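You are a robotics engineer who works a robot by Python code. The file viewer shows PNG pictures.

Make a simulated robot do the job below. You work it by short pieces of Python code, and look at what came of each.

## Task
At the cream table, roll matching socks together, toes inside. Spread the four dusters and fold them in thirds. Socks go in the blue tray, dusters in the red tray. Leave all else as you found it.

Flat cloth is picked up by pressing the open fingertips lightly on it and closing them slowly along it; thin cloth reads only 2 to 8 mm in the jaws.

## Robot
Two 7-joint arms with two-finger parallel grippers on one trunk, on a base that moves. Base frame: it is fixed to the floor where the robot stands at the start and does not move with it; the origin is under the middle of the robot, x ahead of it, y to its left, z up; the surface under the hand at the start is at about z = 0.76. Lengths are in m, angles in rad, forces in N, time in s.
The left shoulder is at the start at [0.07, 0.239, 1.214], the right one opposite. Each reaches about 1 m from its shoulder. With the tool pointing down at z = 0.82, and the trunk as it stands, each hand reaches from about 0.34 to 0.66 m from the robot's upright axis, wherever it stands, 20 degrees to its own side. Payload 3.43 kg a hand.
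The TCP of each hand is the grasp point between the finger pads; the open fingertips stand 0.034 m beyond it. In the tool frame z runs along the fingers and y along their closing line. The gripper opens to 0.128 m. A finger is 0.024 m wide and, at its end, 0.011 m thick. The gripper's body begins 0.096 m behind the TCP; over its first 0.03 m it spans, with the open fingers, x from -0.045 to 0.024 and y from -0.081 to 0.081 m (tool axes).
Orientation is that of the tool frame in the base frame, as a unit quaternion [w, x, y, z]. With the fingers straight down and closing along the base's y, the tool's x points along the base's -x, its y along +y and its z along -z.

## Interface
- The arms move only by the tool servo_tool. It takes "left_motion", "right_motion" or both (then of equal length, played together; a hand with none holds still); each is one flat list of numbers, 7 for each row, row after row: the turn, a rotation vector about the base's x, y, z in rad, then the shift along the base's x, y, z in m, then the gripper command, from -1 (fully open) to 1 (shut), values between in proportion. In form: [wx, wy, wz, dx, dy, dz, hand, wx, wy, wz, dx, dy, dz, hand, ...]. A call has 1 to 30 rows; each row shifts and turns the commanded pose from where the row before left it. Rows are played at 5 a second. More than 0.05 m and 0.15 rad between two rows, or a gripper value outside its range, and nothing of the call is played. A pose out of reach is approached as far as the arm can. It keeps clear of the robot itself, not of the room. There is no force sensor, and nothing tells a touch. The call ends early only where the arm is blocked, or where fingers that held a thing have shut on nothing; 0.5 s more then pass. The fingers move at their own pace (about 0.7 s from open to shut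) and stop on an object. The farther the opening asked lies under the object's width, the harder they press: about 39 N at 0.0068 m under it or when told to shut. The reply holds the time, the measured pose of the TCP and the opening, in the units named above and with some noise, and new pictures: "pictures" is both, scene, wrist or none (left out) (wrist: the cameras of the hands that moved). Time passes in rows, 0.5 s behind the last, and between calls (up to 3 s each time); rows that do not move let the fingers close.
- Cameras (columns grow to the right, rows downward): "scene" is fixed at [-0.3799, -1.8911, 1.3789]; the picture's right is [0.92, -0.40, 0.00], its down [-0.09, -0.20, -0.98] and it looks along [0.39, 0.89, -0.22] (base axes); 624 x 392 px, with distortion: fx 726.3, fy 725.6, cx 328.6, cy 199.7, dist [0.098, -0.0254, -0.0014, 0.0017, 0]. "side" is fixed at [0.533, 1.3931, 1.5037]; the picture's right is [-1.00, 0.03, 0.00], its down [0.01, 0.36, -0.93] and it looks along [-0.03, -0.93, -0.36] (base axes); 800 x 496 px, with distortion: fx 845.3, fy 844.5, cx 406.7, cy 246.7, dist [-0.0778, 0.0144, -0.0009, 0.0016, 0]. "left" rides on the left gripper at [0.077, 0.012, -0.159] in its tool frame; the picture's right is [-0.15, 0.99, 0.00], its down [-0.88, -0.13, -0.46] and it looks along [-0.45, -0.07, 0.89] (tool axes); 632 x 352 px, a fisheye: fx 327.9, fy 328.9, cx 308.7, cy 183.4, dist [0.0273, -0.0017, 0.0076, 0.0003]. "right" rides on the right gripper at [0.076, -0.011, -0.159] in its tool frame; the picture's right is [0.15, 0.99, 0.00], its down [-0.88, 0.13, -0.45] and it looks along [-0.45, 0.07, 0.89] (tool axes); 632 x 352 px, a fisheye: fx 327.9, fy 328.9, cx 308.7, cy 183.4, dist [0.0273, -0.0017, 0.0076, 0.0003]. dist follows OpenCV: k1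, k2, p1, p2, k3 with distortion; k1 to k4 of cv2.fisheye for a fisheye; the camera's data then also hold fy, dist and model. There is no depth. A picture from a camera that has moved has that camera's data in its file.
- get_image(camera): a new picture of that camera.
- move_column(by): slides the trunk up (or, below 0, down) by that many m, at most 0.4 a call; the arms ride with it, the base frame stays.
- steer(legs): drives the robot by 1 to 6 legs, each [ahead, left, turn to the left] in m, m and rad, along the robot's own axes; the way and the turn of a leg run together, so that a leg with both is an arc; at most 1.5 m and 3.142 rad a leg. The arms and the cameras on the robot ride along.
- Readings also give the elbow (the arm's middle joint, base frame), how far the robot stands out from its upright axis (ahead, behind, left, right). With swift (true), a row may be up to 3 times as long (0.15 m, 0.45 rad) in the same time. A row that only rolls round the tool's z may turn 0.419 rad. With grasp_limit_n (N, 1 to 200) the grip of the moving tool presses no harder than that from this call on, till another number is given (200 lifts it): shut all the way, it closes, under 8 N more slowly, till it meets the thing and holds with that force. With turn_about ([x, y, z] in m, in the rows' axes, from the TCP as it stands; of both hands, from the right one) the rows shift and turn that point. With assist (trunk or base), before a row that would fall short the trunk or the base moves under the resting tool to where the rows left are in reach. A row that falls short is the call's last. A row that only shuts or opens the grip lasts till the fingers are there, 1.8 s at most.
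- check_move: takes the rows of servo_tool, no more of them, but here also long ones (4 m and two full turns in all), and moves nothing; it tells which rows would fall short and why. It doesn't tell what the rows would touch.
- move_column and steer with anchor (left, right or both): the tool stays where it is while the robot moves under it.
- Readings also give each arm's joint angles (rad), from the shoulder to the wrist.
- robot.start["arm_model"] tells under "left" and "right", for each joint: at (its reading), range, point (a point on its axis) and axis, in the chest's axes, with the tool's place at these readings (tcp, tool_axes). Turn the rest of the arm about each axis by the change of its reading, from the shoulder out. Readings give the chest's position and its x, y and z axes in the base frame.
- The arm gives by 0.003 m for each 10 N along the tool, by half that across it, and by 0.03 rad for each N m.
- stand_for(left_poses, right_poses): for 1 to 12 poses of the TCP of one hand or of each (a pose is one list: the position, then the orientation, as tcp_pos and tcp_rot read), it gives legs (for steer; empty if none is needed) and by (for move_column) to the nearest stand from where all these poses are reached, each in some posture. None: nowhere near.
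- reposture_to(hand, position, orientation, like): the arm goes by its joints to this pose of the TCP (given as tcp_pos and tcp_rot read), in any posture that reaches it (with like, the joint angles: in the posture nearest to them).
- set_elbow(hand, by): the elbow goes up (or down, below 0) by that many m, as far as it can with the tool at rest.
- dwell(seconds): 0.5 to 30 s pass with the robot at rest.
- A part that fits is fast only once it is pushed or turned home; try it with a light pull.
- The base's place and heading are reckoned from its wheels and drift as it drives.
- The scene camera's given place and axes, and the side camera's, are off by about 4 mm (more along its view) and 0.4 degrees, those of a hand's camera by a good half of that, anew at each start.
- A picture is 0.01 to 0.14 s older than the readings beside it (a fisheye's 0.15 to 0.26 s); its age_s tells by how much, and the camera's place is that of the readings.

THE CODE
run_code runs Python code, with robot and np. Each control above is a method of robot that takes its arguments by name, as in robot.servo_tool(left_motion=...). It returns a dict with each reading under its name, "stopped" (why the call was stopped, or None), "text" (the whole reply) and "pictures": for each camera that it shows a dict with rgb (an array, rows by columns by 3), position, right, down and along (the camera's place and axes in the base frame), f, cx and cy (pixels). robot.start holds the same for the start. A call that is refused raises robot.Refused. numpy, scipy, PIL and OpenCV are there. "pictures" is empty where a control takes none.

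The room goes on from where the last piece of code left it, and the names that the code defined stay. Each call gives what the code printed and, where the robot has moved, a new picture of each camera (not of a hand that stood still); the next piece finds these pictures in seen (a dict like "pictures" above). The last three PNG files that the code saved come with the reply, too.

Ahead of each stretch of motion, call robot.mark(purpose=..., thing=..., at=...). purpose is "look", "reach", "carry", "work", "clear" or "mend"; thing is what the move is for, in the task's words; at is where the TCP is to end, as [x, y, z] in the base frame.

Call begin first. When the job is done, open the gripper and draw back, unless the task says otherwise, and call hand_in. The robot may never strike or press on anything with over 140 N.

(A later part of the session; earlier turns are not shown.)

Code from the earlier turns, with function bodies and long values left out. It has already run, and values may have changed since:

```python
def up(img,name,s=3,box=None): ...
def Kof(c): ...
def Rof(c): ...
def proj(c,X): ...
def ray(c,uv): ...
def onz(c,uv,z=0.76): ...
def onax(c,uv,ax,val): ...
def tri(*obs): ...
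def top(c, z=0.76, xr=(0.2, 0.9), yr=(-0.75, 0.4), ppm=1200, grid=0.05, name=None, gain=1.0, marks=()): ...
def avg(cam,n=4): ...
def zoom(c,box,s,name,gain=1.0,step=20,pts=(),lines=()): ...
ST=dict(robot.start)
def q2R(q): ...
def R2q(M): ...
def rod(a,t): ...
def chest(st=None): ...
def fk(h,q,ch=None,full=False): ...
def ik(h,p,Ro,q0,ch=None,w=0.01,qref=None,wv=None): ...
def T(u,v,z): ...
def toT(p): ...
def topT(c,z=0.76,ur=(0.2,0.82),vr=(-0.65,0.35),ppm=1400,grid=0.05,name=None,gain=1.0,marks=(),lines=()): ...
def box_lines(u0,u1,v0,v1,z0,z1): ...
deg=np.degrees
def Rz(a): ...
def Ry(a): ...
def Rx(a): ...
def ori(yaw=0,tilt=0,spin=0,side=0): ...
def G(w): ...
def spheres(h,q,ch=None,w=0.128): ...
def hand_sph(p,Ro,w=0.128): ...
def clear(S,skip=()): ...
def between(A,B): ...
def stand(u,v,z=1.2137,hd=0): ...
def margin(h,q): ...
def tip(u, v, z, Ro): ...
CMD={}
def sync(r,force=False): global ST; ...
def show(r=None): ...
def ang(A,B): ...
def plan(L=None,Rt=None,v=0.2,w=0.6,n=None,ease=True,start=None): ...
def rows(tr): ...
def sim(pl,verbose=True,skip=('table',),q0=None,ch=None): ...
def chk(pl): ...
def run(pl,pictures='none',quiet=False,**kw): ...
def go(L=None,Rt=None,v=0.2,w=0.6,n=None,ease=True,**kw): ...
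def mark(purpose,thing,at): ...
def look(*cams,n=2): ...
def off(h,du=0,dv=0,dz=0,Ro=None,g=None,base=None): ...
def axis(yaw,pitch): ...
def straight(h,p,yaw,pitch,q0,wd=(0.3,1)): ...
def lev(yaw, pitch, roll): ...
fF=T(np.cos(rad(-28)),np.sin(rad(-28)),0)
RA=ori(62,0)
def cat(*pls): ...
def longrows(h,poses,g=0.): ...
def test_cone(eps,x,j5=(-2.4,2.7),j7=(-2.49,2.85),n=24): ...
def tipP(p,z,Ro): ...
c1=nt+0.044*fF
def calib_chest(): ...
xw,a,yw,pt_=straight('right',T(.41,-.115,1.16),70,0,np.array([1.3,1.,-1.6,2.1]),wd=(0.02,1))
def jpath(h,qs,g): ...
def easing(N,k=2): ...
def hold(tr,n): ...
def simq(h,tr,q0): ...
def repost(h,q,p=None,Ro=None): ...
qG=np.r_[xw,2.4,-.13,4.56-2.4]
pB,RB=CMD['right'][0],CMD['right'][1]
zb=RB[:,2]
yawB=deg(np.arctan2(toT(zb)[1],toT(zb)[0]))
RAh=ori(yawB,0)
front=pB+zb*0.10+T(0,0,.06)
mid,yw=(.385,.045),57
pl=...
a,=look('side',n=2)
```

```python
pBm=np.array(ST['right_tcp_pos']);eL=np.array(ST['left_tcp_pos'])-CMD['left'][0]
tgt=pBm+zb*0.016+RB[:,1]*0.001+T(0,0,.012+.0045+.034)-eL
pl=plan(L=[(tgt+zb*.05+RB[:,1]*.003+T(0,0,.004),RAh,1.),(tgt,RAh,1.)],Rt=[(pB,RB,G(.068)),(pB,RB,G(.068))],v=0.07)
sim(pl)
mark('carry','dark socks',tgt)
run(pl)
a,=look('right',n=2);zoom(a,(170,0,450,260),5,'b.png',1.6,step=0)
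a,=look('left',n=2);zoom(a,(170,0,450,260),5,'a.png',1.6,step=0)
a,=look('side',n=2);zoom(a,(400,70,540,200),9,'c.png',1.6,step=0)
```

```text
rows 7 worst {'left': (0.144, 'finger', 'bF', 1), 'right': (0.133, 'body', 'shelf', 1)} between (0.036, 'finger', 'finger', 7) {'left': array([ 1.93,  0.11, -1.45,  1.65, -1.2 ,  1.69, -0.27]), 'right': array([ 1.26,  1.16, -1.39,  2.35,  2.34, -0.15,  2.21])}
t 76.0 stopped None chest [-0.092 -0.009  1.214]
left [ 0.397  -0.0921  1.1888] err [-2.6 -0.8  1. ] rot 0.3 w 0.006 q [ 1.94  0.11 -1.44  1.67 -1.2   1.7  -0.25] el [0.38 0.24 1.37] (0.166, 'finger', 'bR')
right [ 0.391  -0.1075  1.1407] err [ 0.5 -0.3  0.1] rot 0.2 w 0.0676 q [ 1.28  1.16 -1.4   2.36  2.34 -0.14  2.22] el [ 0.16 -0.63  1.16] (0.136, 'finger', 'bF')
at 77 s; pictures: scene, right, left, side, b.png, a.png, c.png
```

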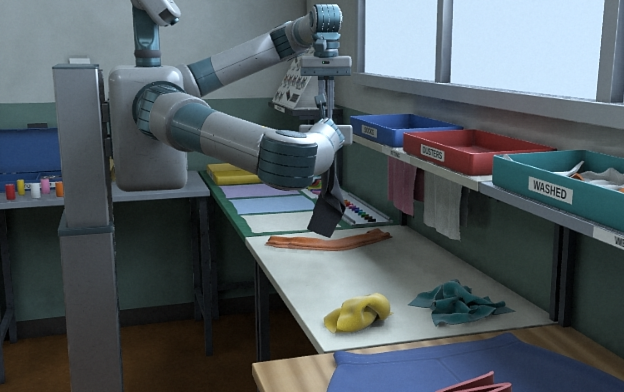

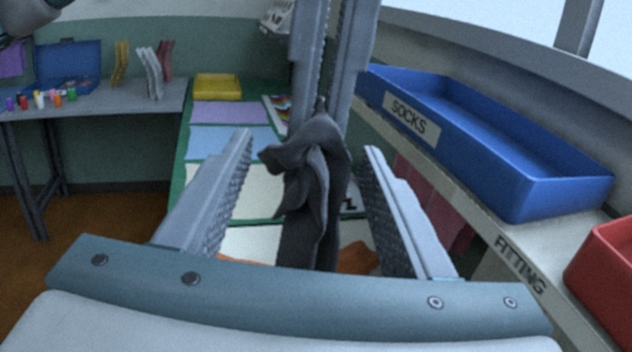

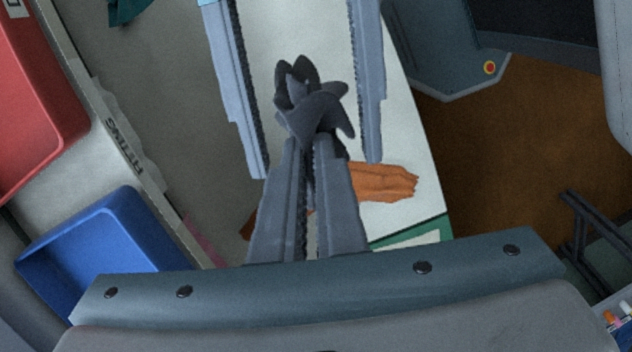

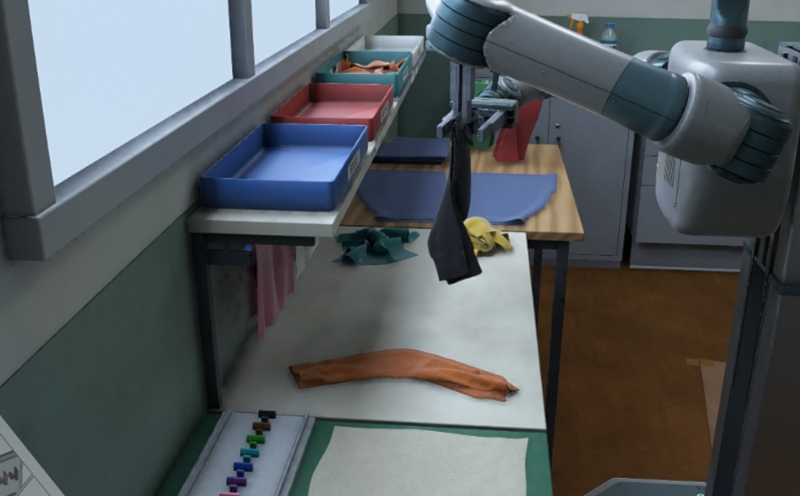

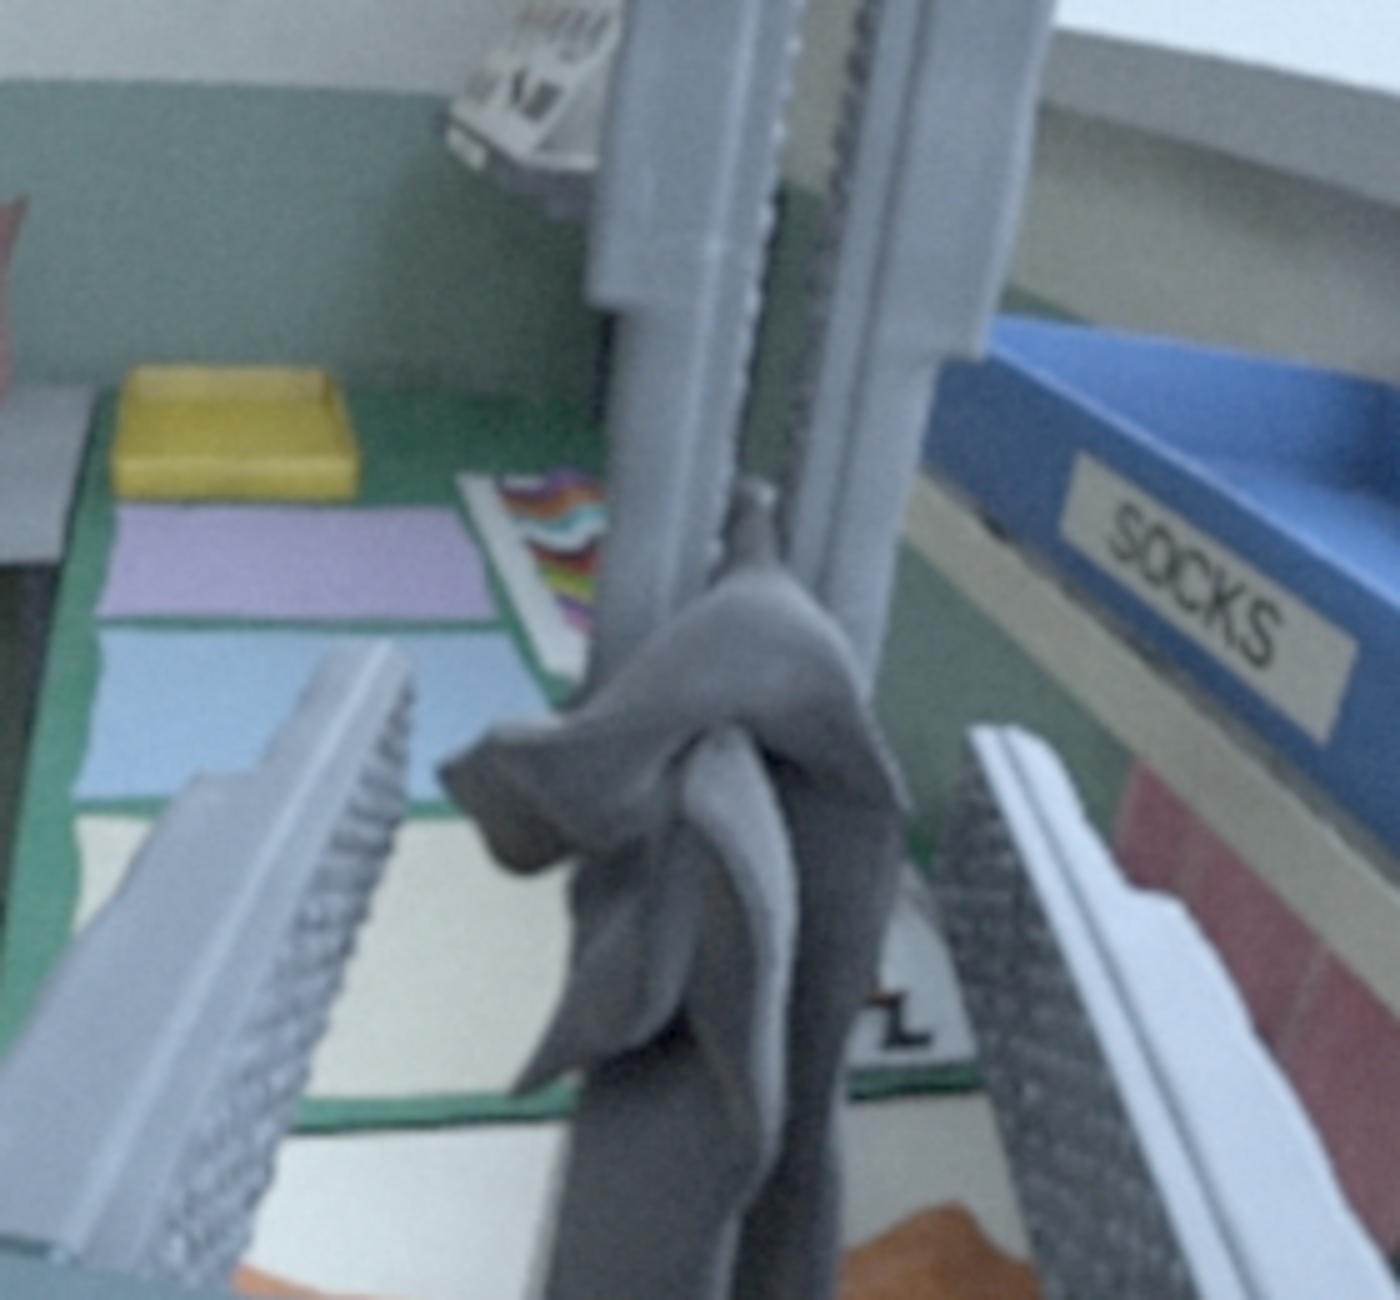

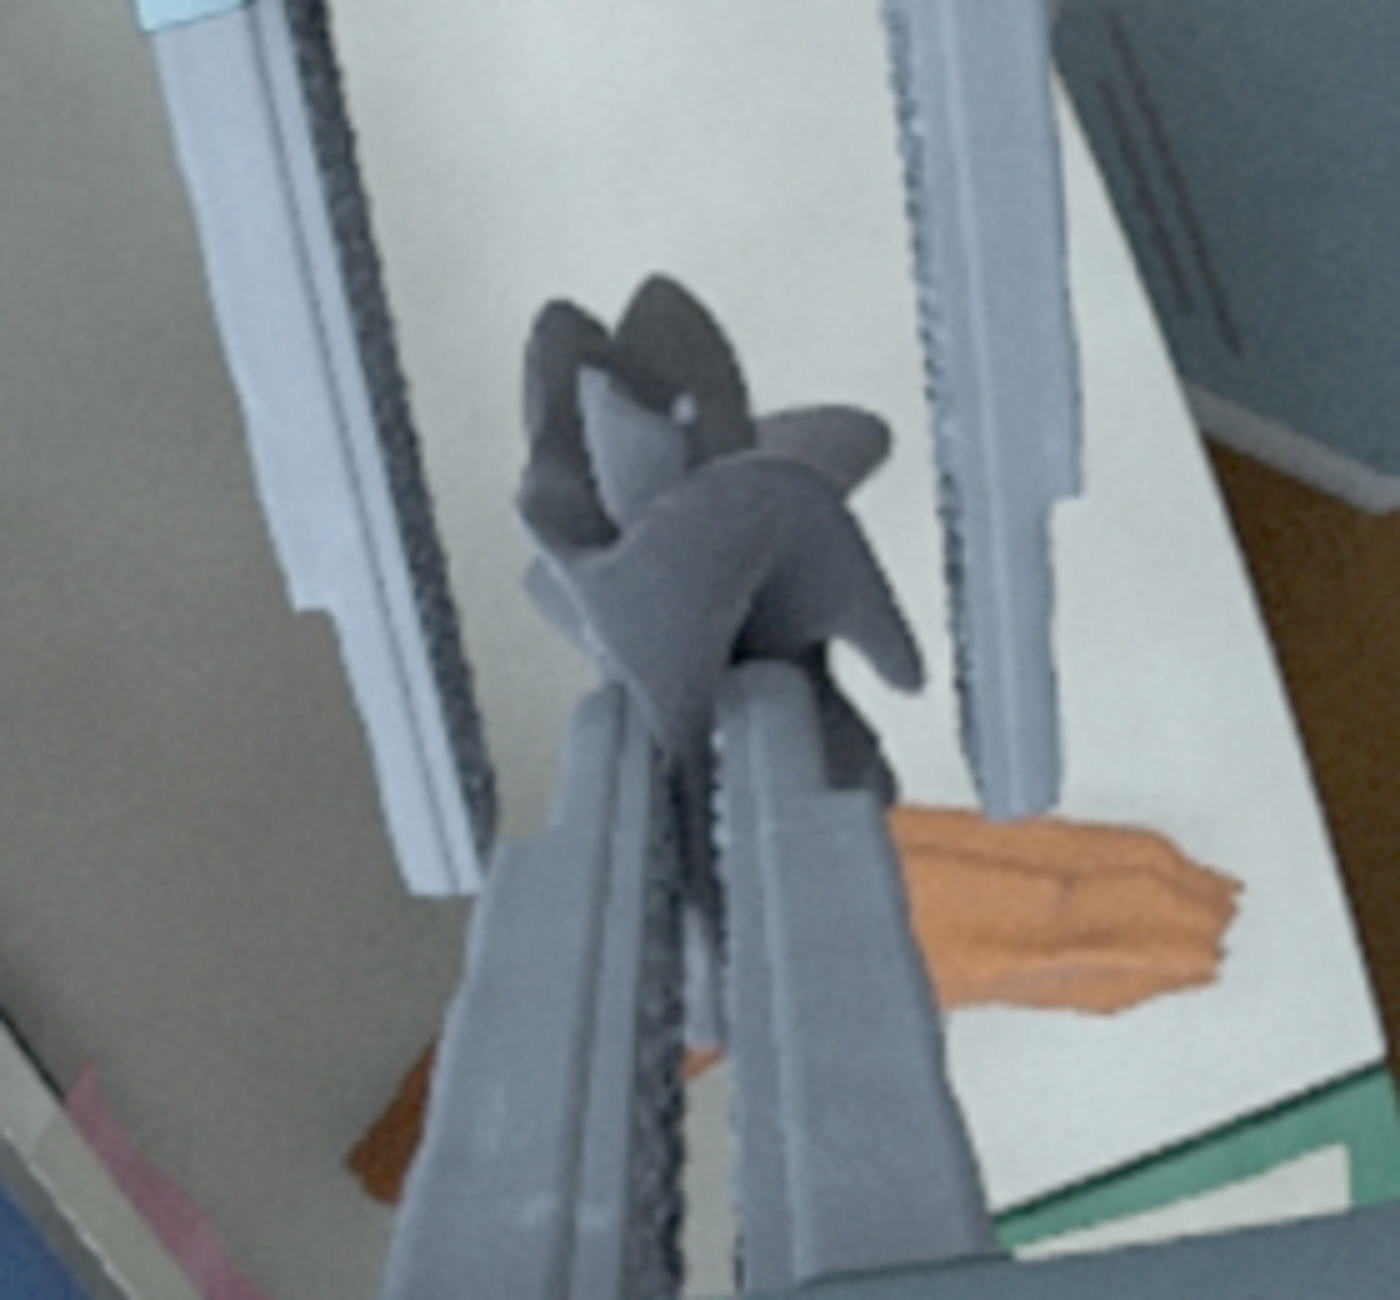

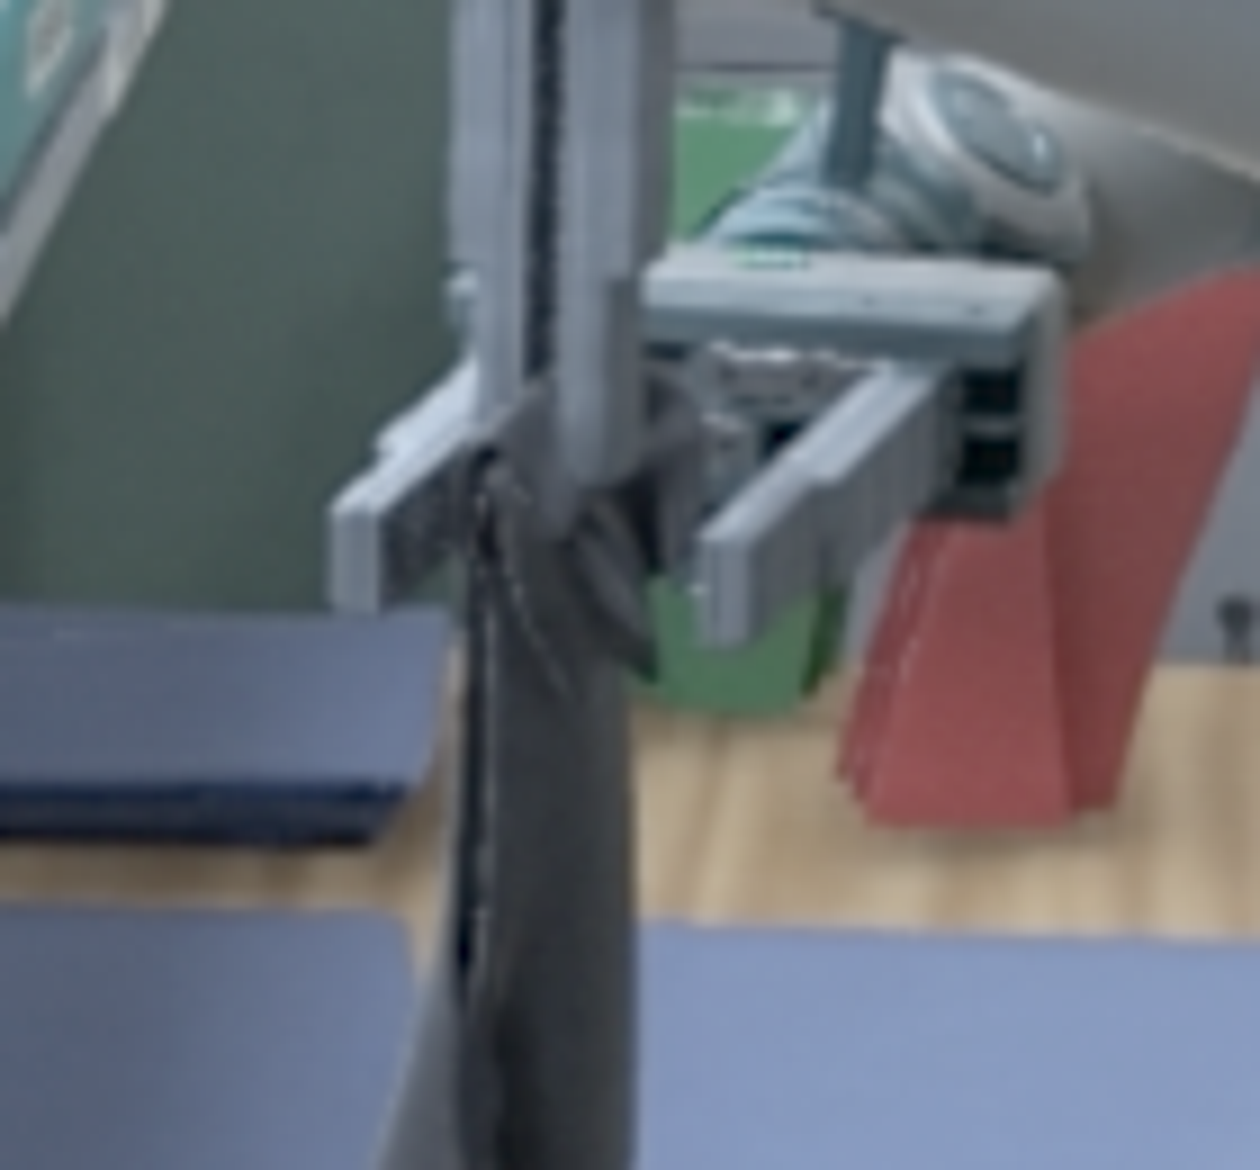

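```python
mark('reach','toes of the dark socks',pB)
go(Rt=[(pB,RB,G(.02)),(pB,RB,1.)],n=6,ease=False,quiet=True)
print(ST['right_gripper_width'])
pA0=CMD['left'][0].copy()
mark('clear','dark socks',pA0+zb*.07+T(0,0,.10))
go(L=[(pA0,RAh,G(.025)),(pA0+T(0,0,.03),RAh,G(.05)),(pA0+zb*.07+T(0.01,0,.10),RAh,G(.10))],v=0.12)
a,=look('right',n=2);zoom(a,(170,0,450,260),5,'b.png',1.6,step=0)
a,=look('left',n=2);zoom(a,(170,0,450,260),5,'a.png',1.6,step=0)
```

```text
0.0086
t 83.0 stopped None chest [-0.092 -0.009  1.214]
left [ 0.4268 -0.0254  1.2842] err [-2.6 -1.   1.4] rot 0.4 w 0.1001 q [ 2.13  0.22 -1.5   1.54 -1.03  1.77 -0.47] el [0.34 0.29 1.44] (0.165, 'finger', 'bF')
right [ 0.3905 -0.1074  1.1401] err [-0.  -0.3 -0.5] rot 0.3 w 0.0086 q [ 1.26  1.16 -1.38  2.36  2.34 -0.14  2.2 ] el [ 0.16 -0.63  1.16] (0.138, 'body', 'shelf')
at 83 s; pictures: scene, right, left, side, b.png, a.png
```

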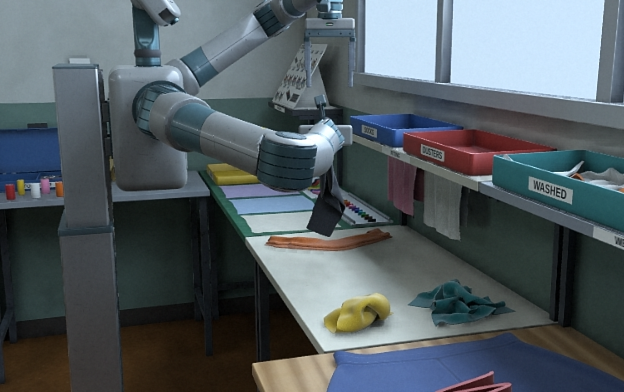

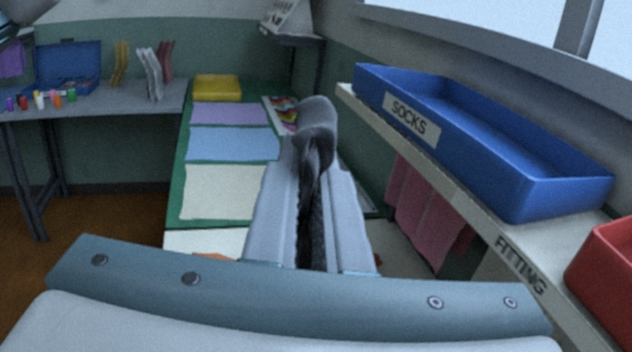

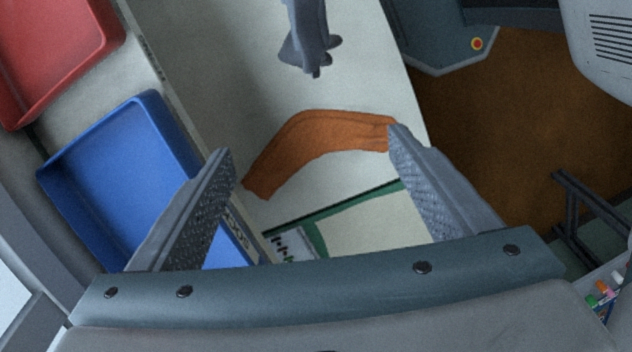

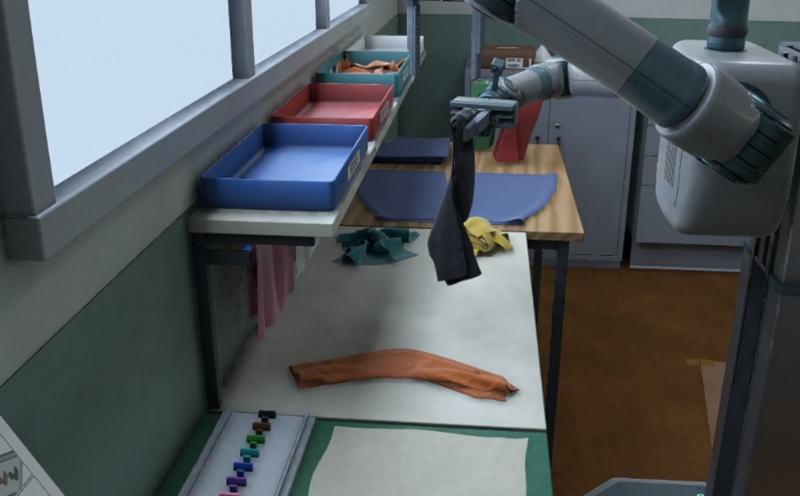

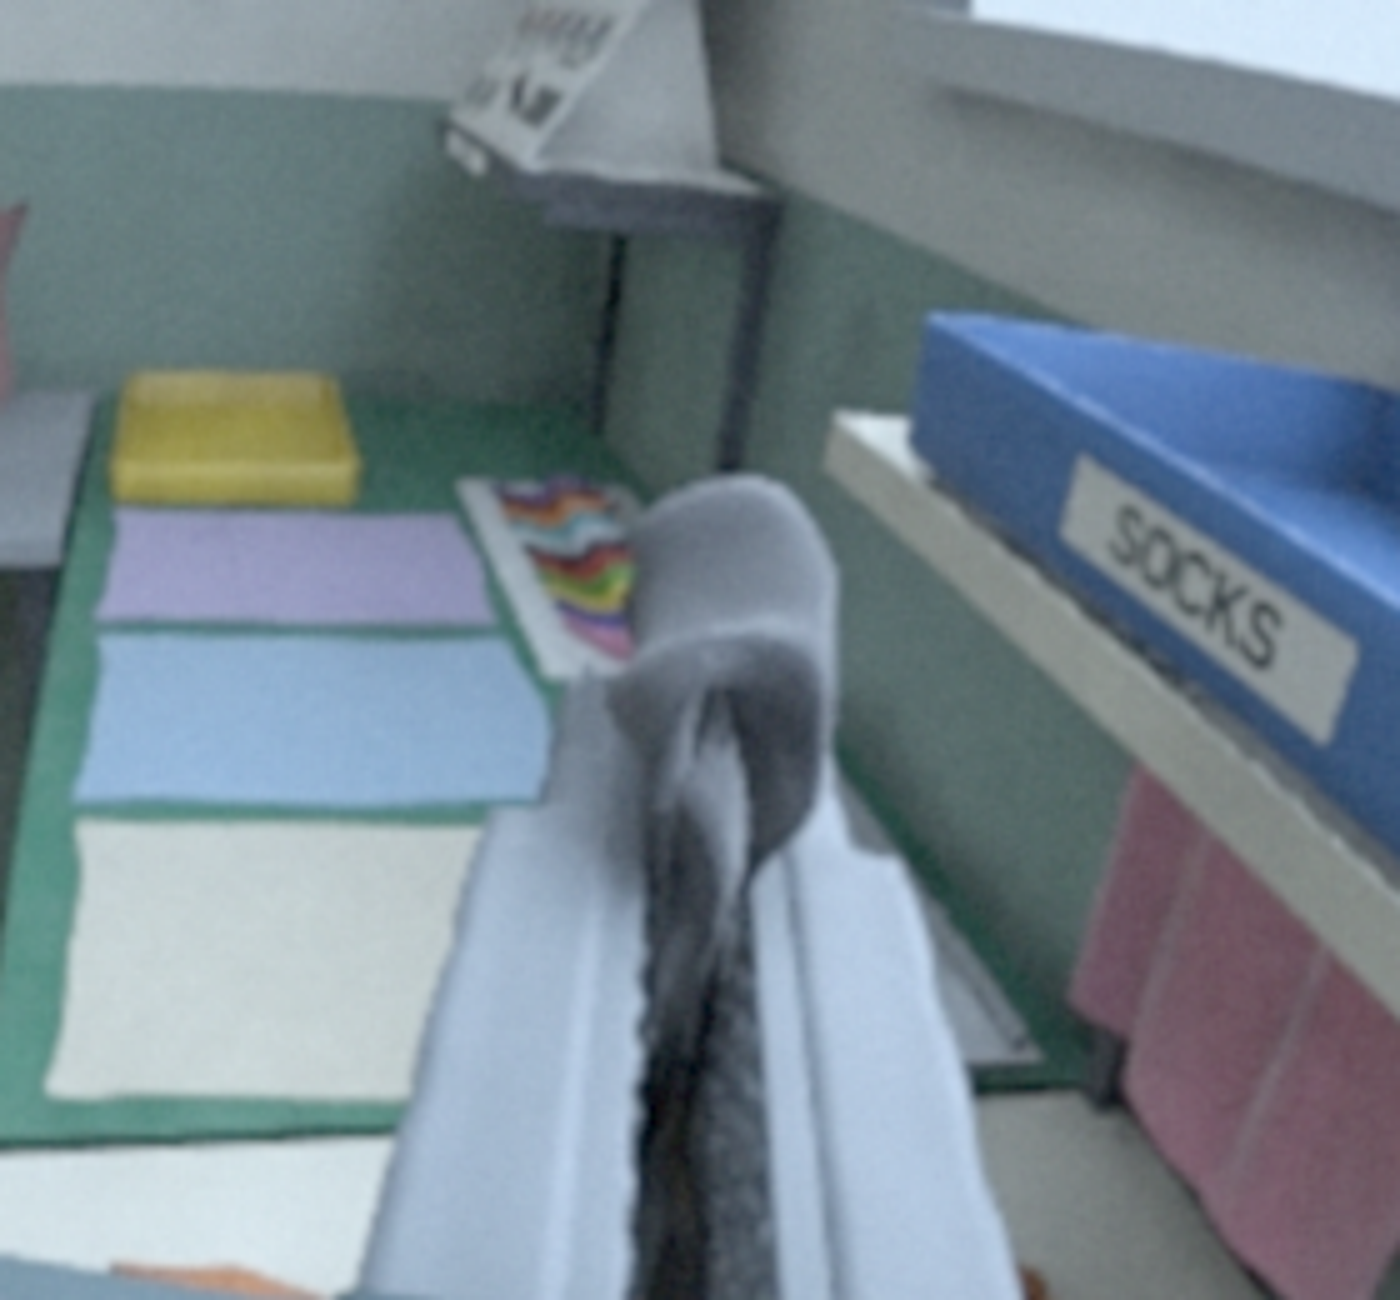

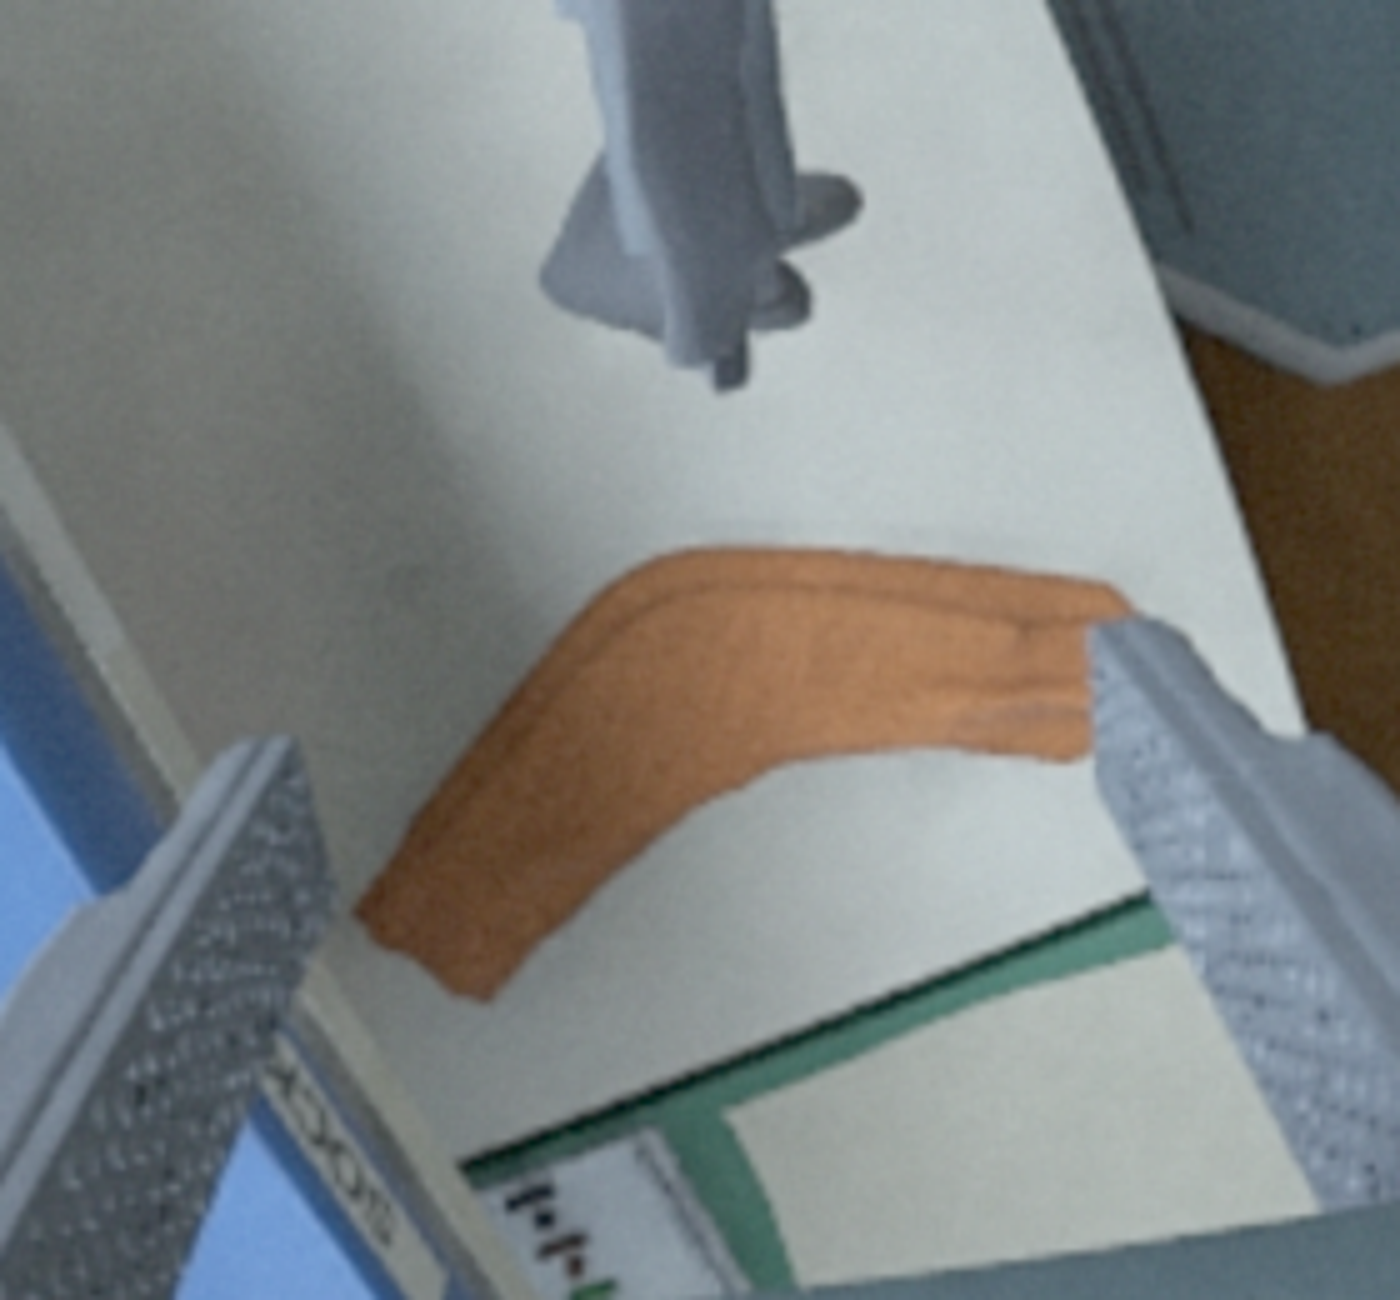

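```python
def windpath(qe,step=0.14,h='right',g=None,k=1,qs0=None):
    q0=np.array(ST[h+'_joint angles']);tot=abs(qe[4]+qe[6]-q0[4]-q0[6]);N=int(np.ceil(tot/step))+k
    qs=[q0+(qe-q0)*t for t in easing(N,k)]
    ps=[fk(h,q) for q in qs];pp=np.array([p[0] for p in ps]);rr=np.array([p[1] for p in ps])
    dp=CMD[h][0]-pp[0];dR=CMD[h][1]@rr[0].T
    return (pp+dp,np.array([dR@r_ for r_ in rr]),np.full(len(qs),CMD[h][2] if g is None else g))
def chklong(h,tr,k=3):
    idx=list(range(k,len(tr[0]),k))
    if idx[-1]!=len(tr[0])-1: idx.append(len(tr[0])-1)
    r=robot.check_move(**{h+'_motion':longrows(h,[(tr[0][i],tr[1][i]) for i in idx],CMD[h][2])});print(len(idx),r['text'])
q0=np.array(ST['right_joint angles'])
for eps in (-.14,-.2):
    qe=np.r_[q0[:4],-2.7,eps,-2.85]
    tr=windpath(qe);Q=simq('right',tr,q0);print(len(tr[0]),np.linalg.norm(rows(tr)[:,:3],axis=1).max());print(Q[::9].round(2));chklong('right',tr)
sim({'right':tr})
```

```text
75 0.13796287068113872
[[ 1.26  1.16 -1.38  2.36  2.34 -0.14  2.2 ]
 [ 1.26  1.16 -1.39  2.34  1.77 -0.14  1.61]
 [ 1.27  1.16 -1.4   2.34  1.13 -0.14  1.  ]
 [ 1.27  1.16 -1.4   2.35  0.49 -0.14  0.39]
 [ 1.28  1.16 -1.41  2.35 -0.14 -0.14 -0.22]
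 [ 1.28  1.16 -1.42  2.35 -0.77 -0.15 -0.83]
 [ 1.31  1.16 -1.45  2.35 -1.38 -0.16 -1.47]
 [ 1.31  1.16 -1.45  2.35 -1.91 -0.16 -2.18]
 [ 1.29  1.16 -1.43  2.35 -2.51 -0.15 -2.83]]
25 every row is in reach
75 0.13794676740079465
[[ 1.26  1.16 -1.38  2.36  2.34 -0.14  2.2 ]
 [ 1.26  1.16 -1.39  2.34  1.77 -0.15  1.61]
 [ 1.28  1.16 -1.41  2.34  1.13 -0.15  1.  ]
 [ 1.28  1.16 -1.41  2.35  0.49 -0.16  0.4 ]
 [ 1.28  1.16 -1.41  2.35 -0.14 -0.17 -0.21]
 [ 1.29  1.16 -1.43  2.35 -0.78 -0.19 -0.82]
 [ 1.33  1.16 -1.47  2.35 -1.37 -0.21 -1.47]
 [ 1.33  1.16 -1.47  2.35 -1.91 -0.22 -2.18]
 [ 1.31  1.16 -1.44  2.35 -2.5  -0.21 -2.83]]
25 every row is in reach
rows 74 worst {'right': (0.112, 'body', 'rF', 46)} between (0.105, 'finger', 'finger', 55) {'right': array([ 1.3 ,  1.16, -1.44,  2.35, -2.61, -0.21, -2.94])}
at 83 s; pictures: scene, side
```

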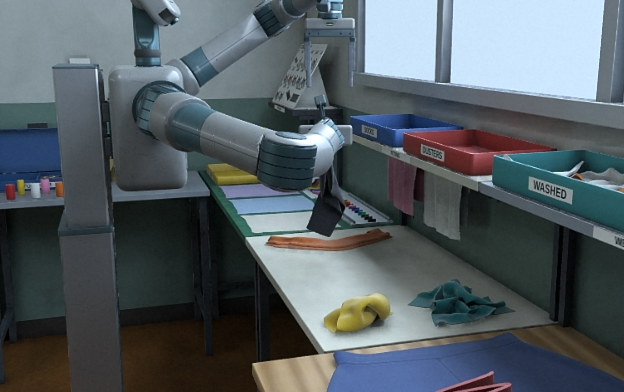

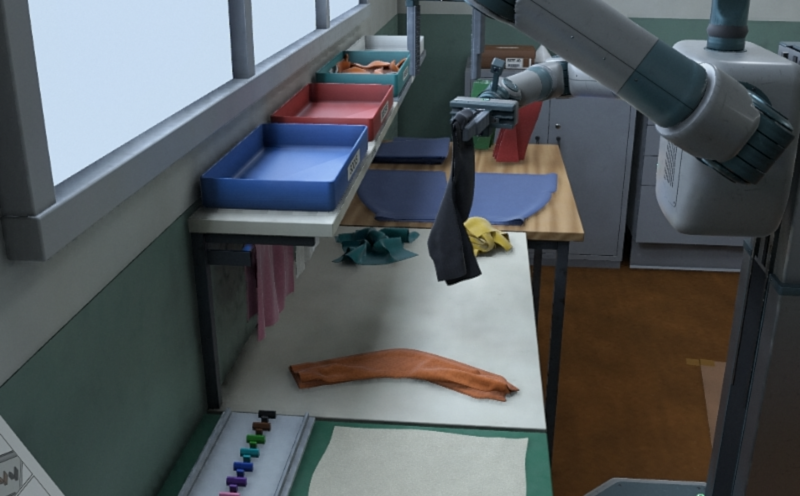

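```python
qe=np.r_[q0[:4],-2.7,-.15,-2.85];WT=windpath(qe)
def part(tr,a,b): return tuple(x[a:b+1] for x in tr)
mark('work','dark socks',WT[0][-1])
run({'right':part(WT,0,30)})
def views(gain=1.7):
    a,=look('right',n=2);zoom(a,(150,0,470,280),4,'b.png',gain,step=0)
    a,=look('left',n=2);zoom(a,(170,0,450,200),5,'a.png',gain,step=0)
    a,=look('side',n=2);zoom(a,(380,50,560,300),5,'c.png',gain,step=0)
views()
```

```text
t 89.7 stopped None chest [-0.092 -0.009  1.214]
left [ 0.4268 -0.0252  1.2842] err [-2.6 -0.8  1.4] rot 0.4 w 0.1001 q [ 2.13  0.22 -1.5   1.53 -1.03  1.77 -0.47] el [0.34 0.29 1.44] (0.165, 'finger', 'bF')
right [ 0.4431 -0.1293  1.1456] err [-0.4  0.3  0.3] rot 0.1 w 0.0081 q [ 1.28  1.16 -1.41  2.36  0.24 -0.16  0.23] el [ 0.16 -0.63  1.16] (0.123, 'finger', 'bF')
at 90 s; pictures: scene, right, side, b.png, a.png, c.png
```

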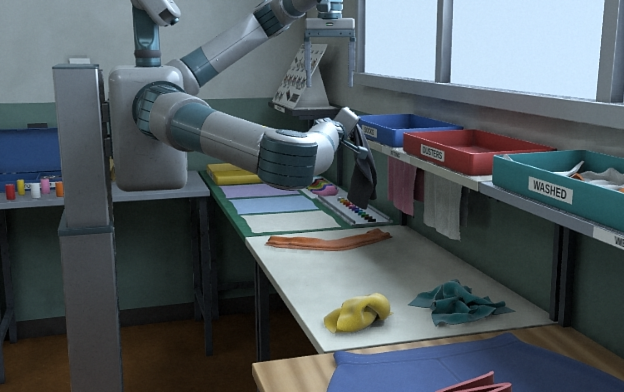

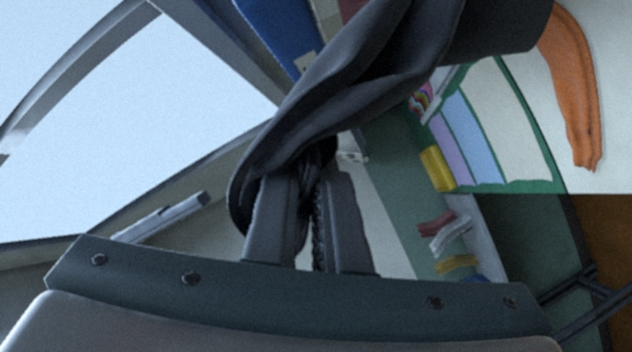

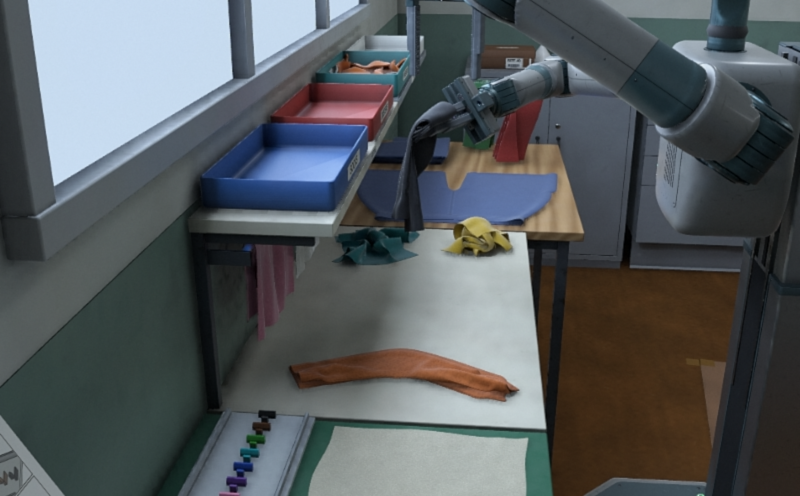

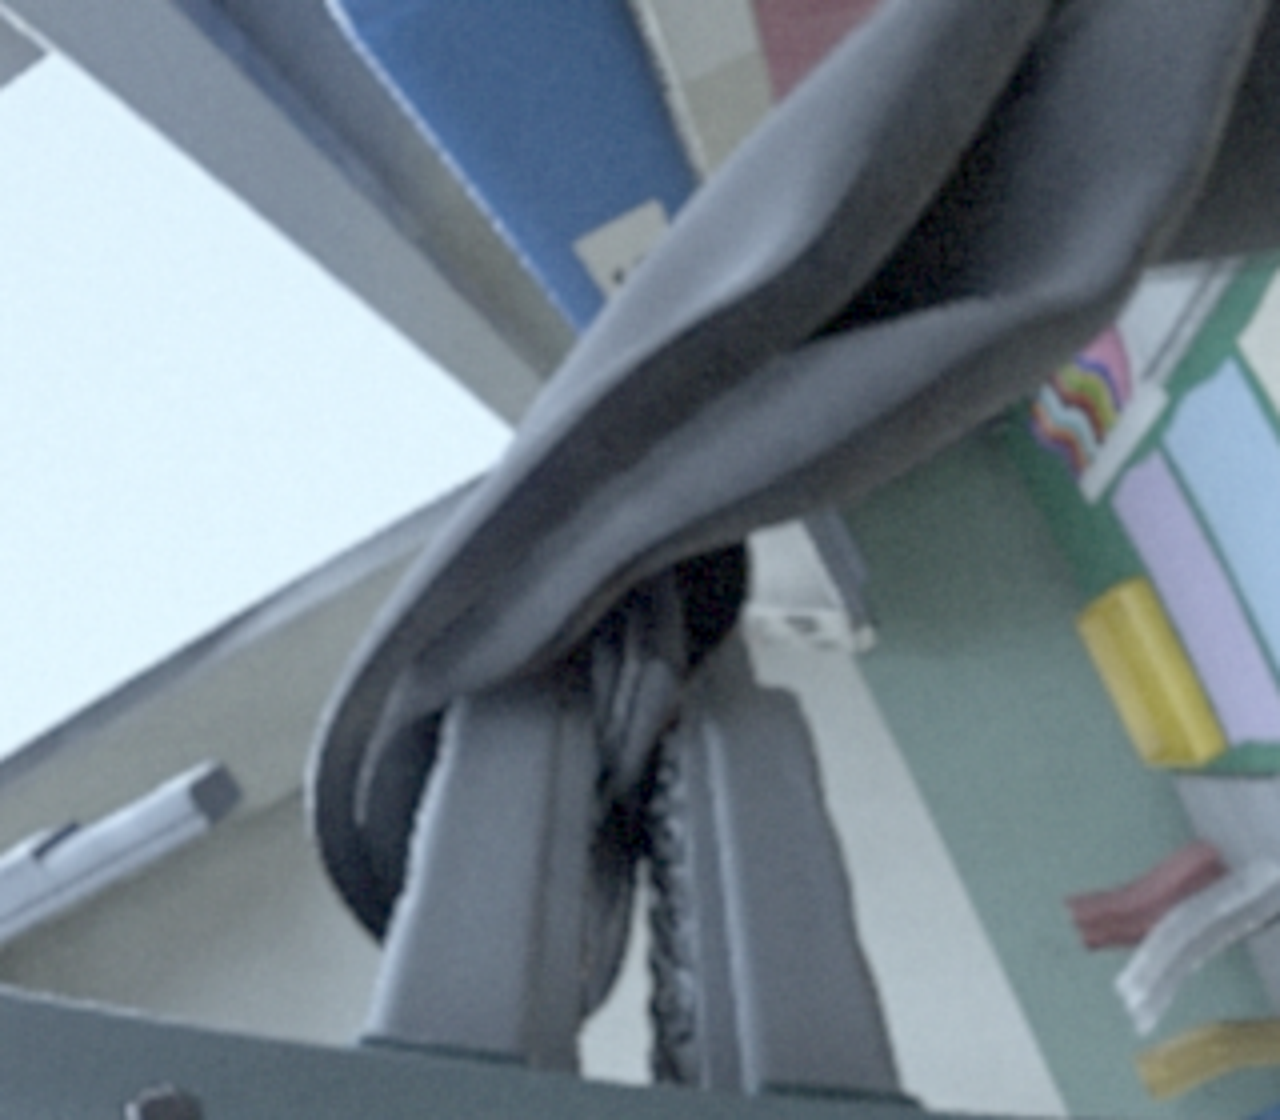

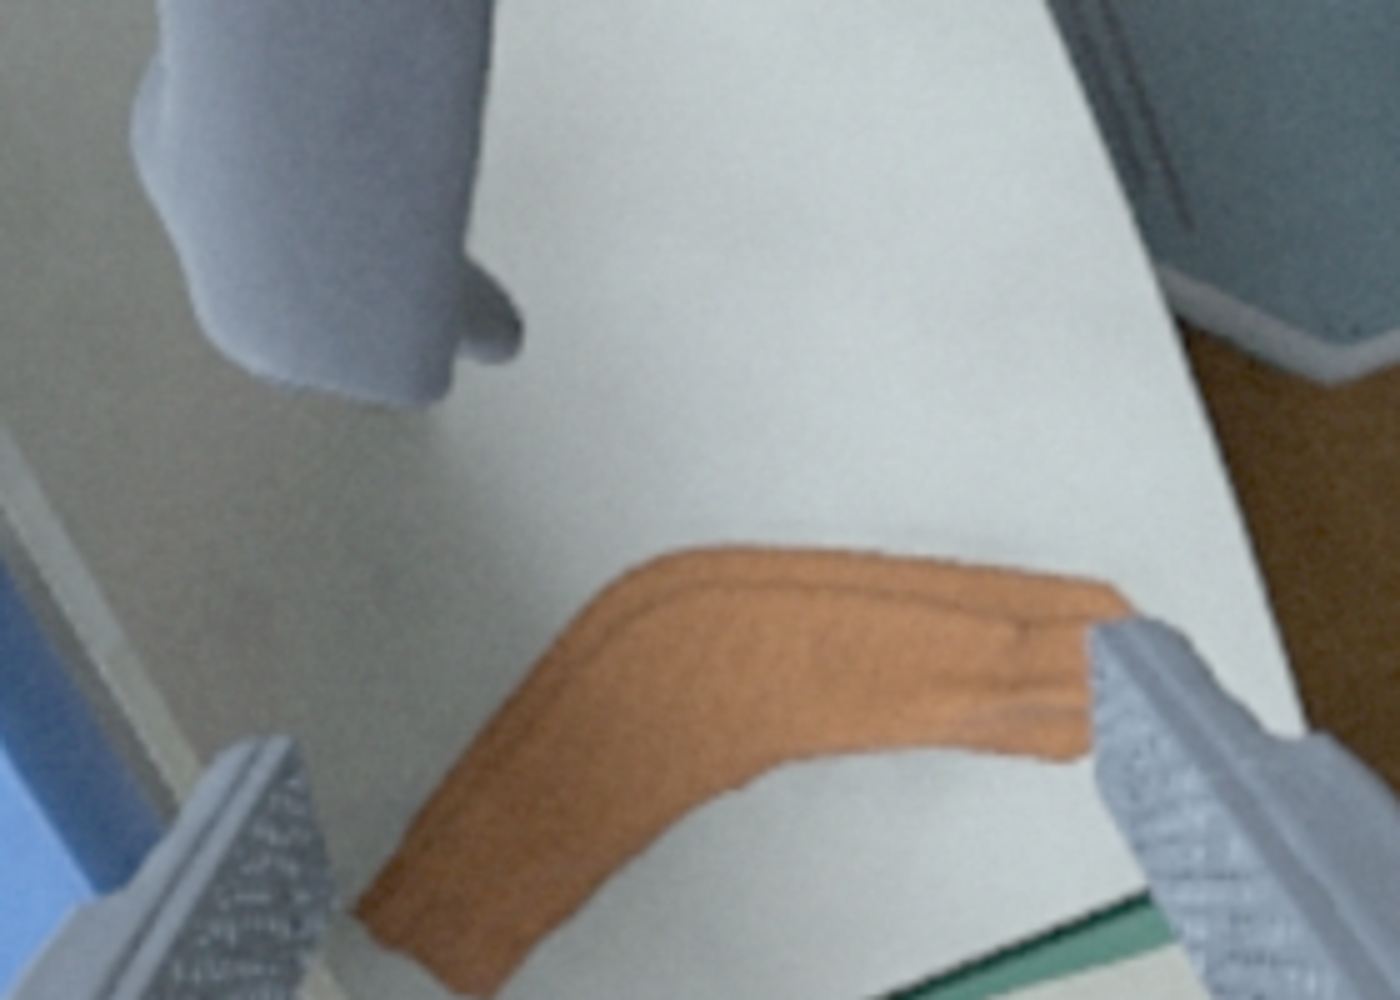

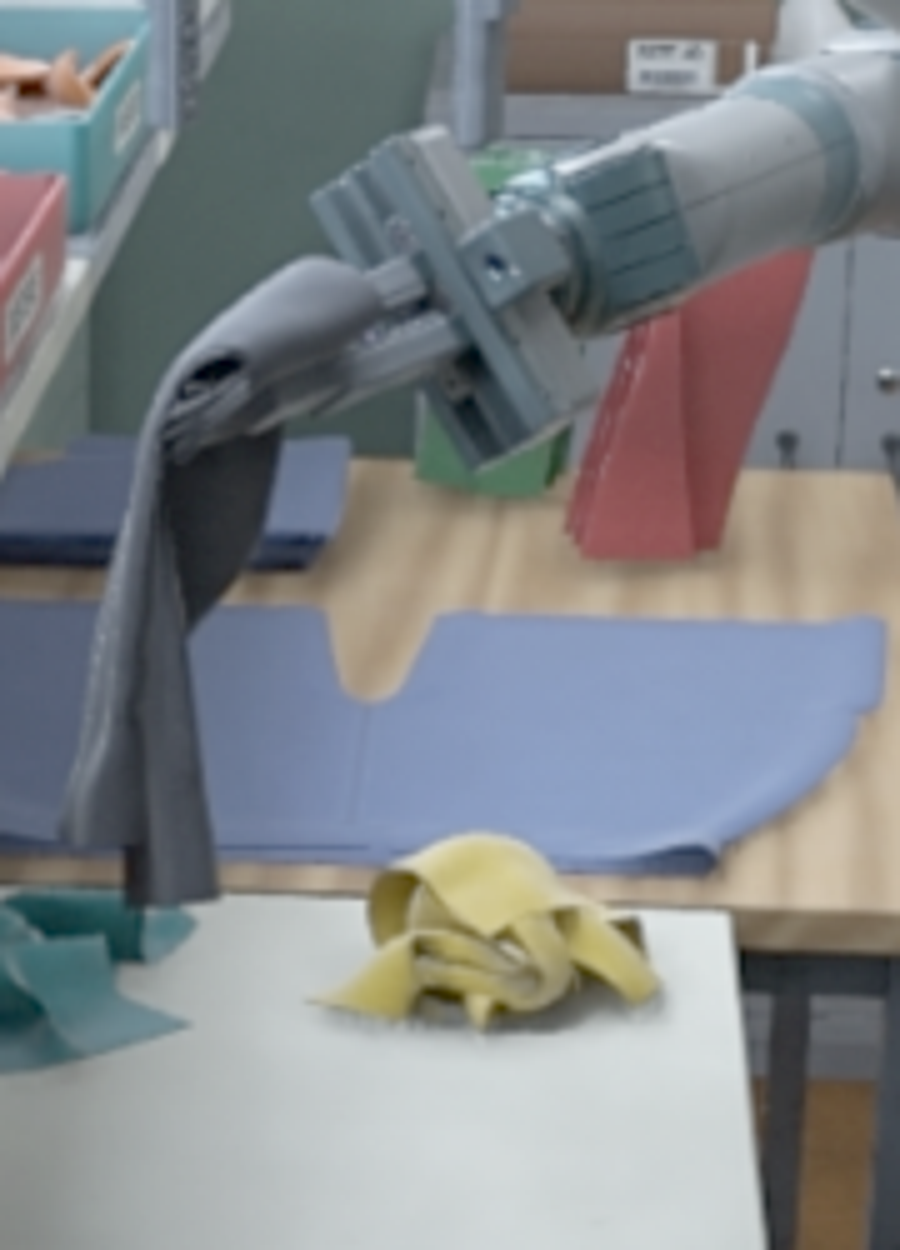

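```python
run({'right':part(WT,30,54)})
views()
```

```text
t 95.7 stopped None chest [-0.092 -0.009  1.213]
left [ 0.4268 -0.0252  1.2842] err [-2.6 -0.8  1.4] rot 0.4 w 0.1001 q [ 2.13  0.22 -1.5   1.53 -1.03  1.77 -0.47] el [0.34 0.29 1.44] (0.165, 'finger', 'bF')
right [ 0.4267 -0.124   1.1929] err [ 0.  -0.4 -0.2] rot 0.1 w 0.0078 q [ 1.39  1.17 -1.53  2.36 -1.35 -0.2  -1.48] el [ 0.16 -0.63  1.18] (0.151, 'finger', 'bF')
at 97 s; pictures: scene, right, side, b.png, a.png, c.png
```

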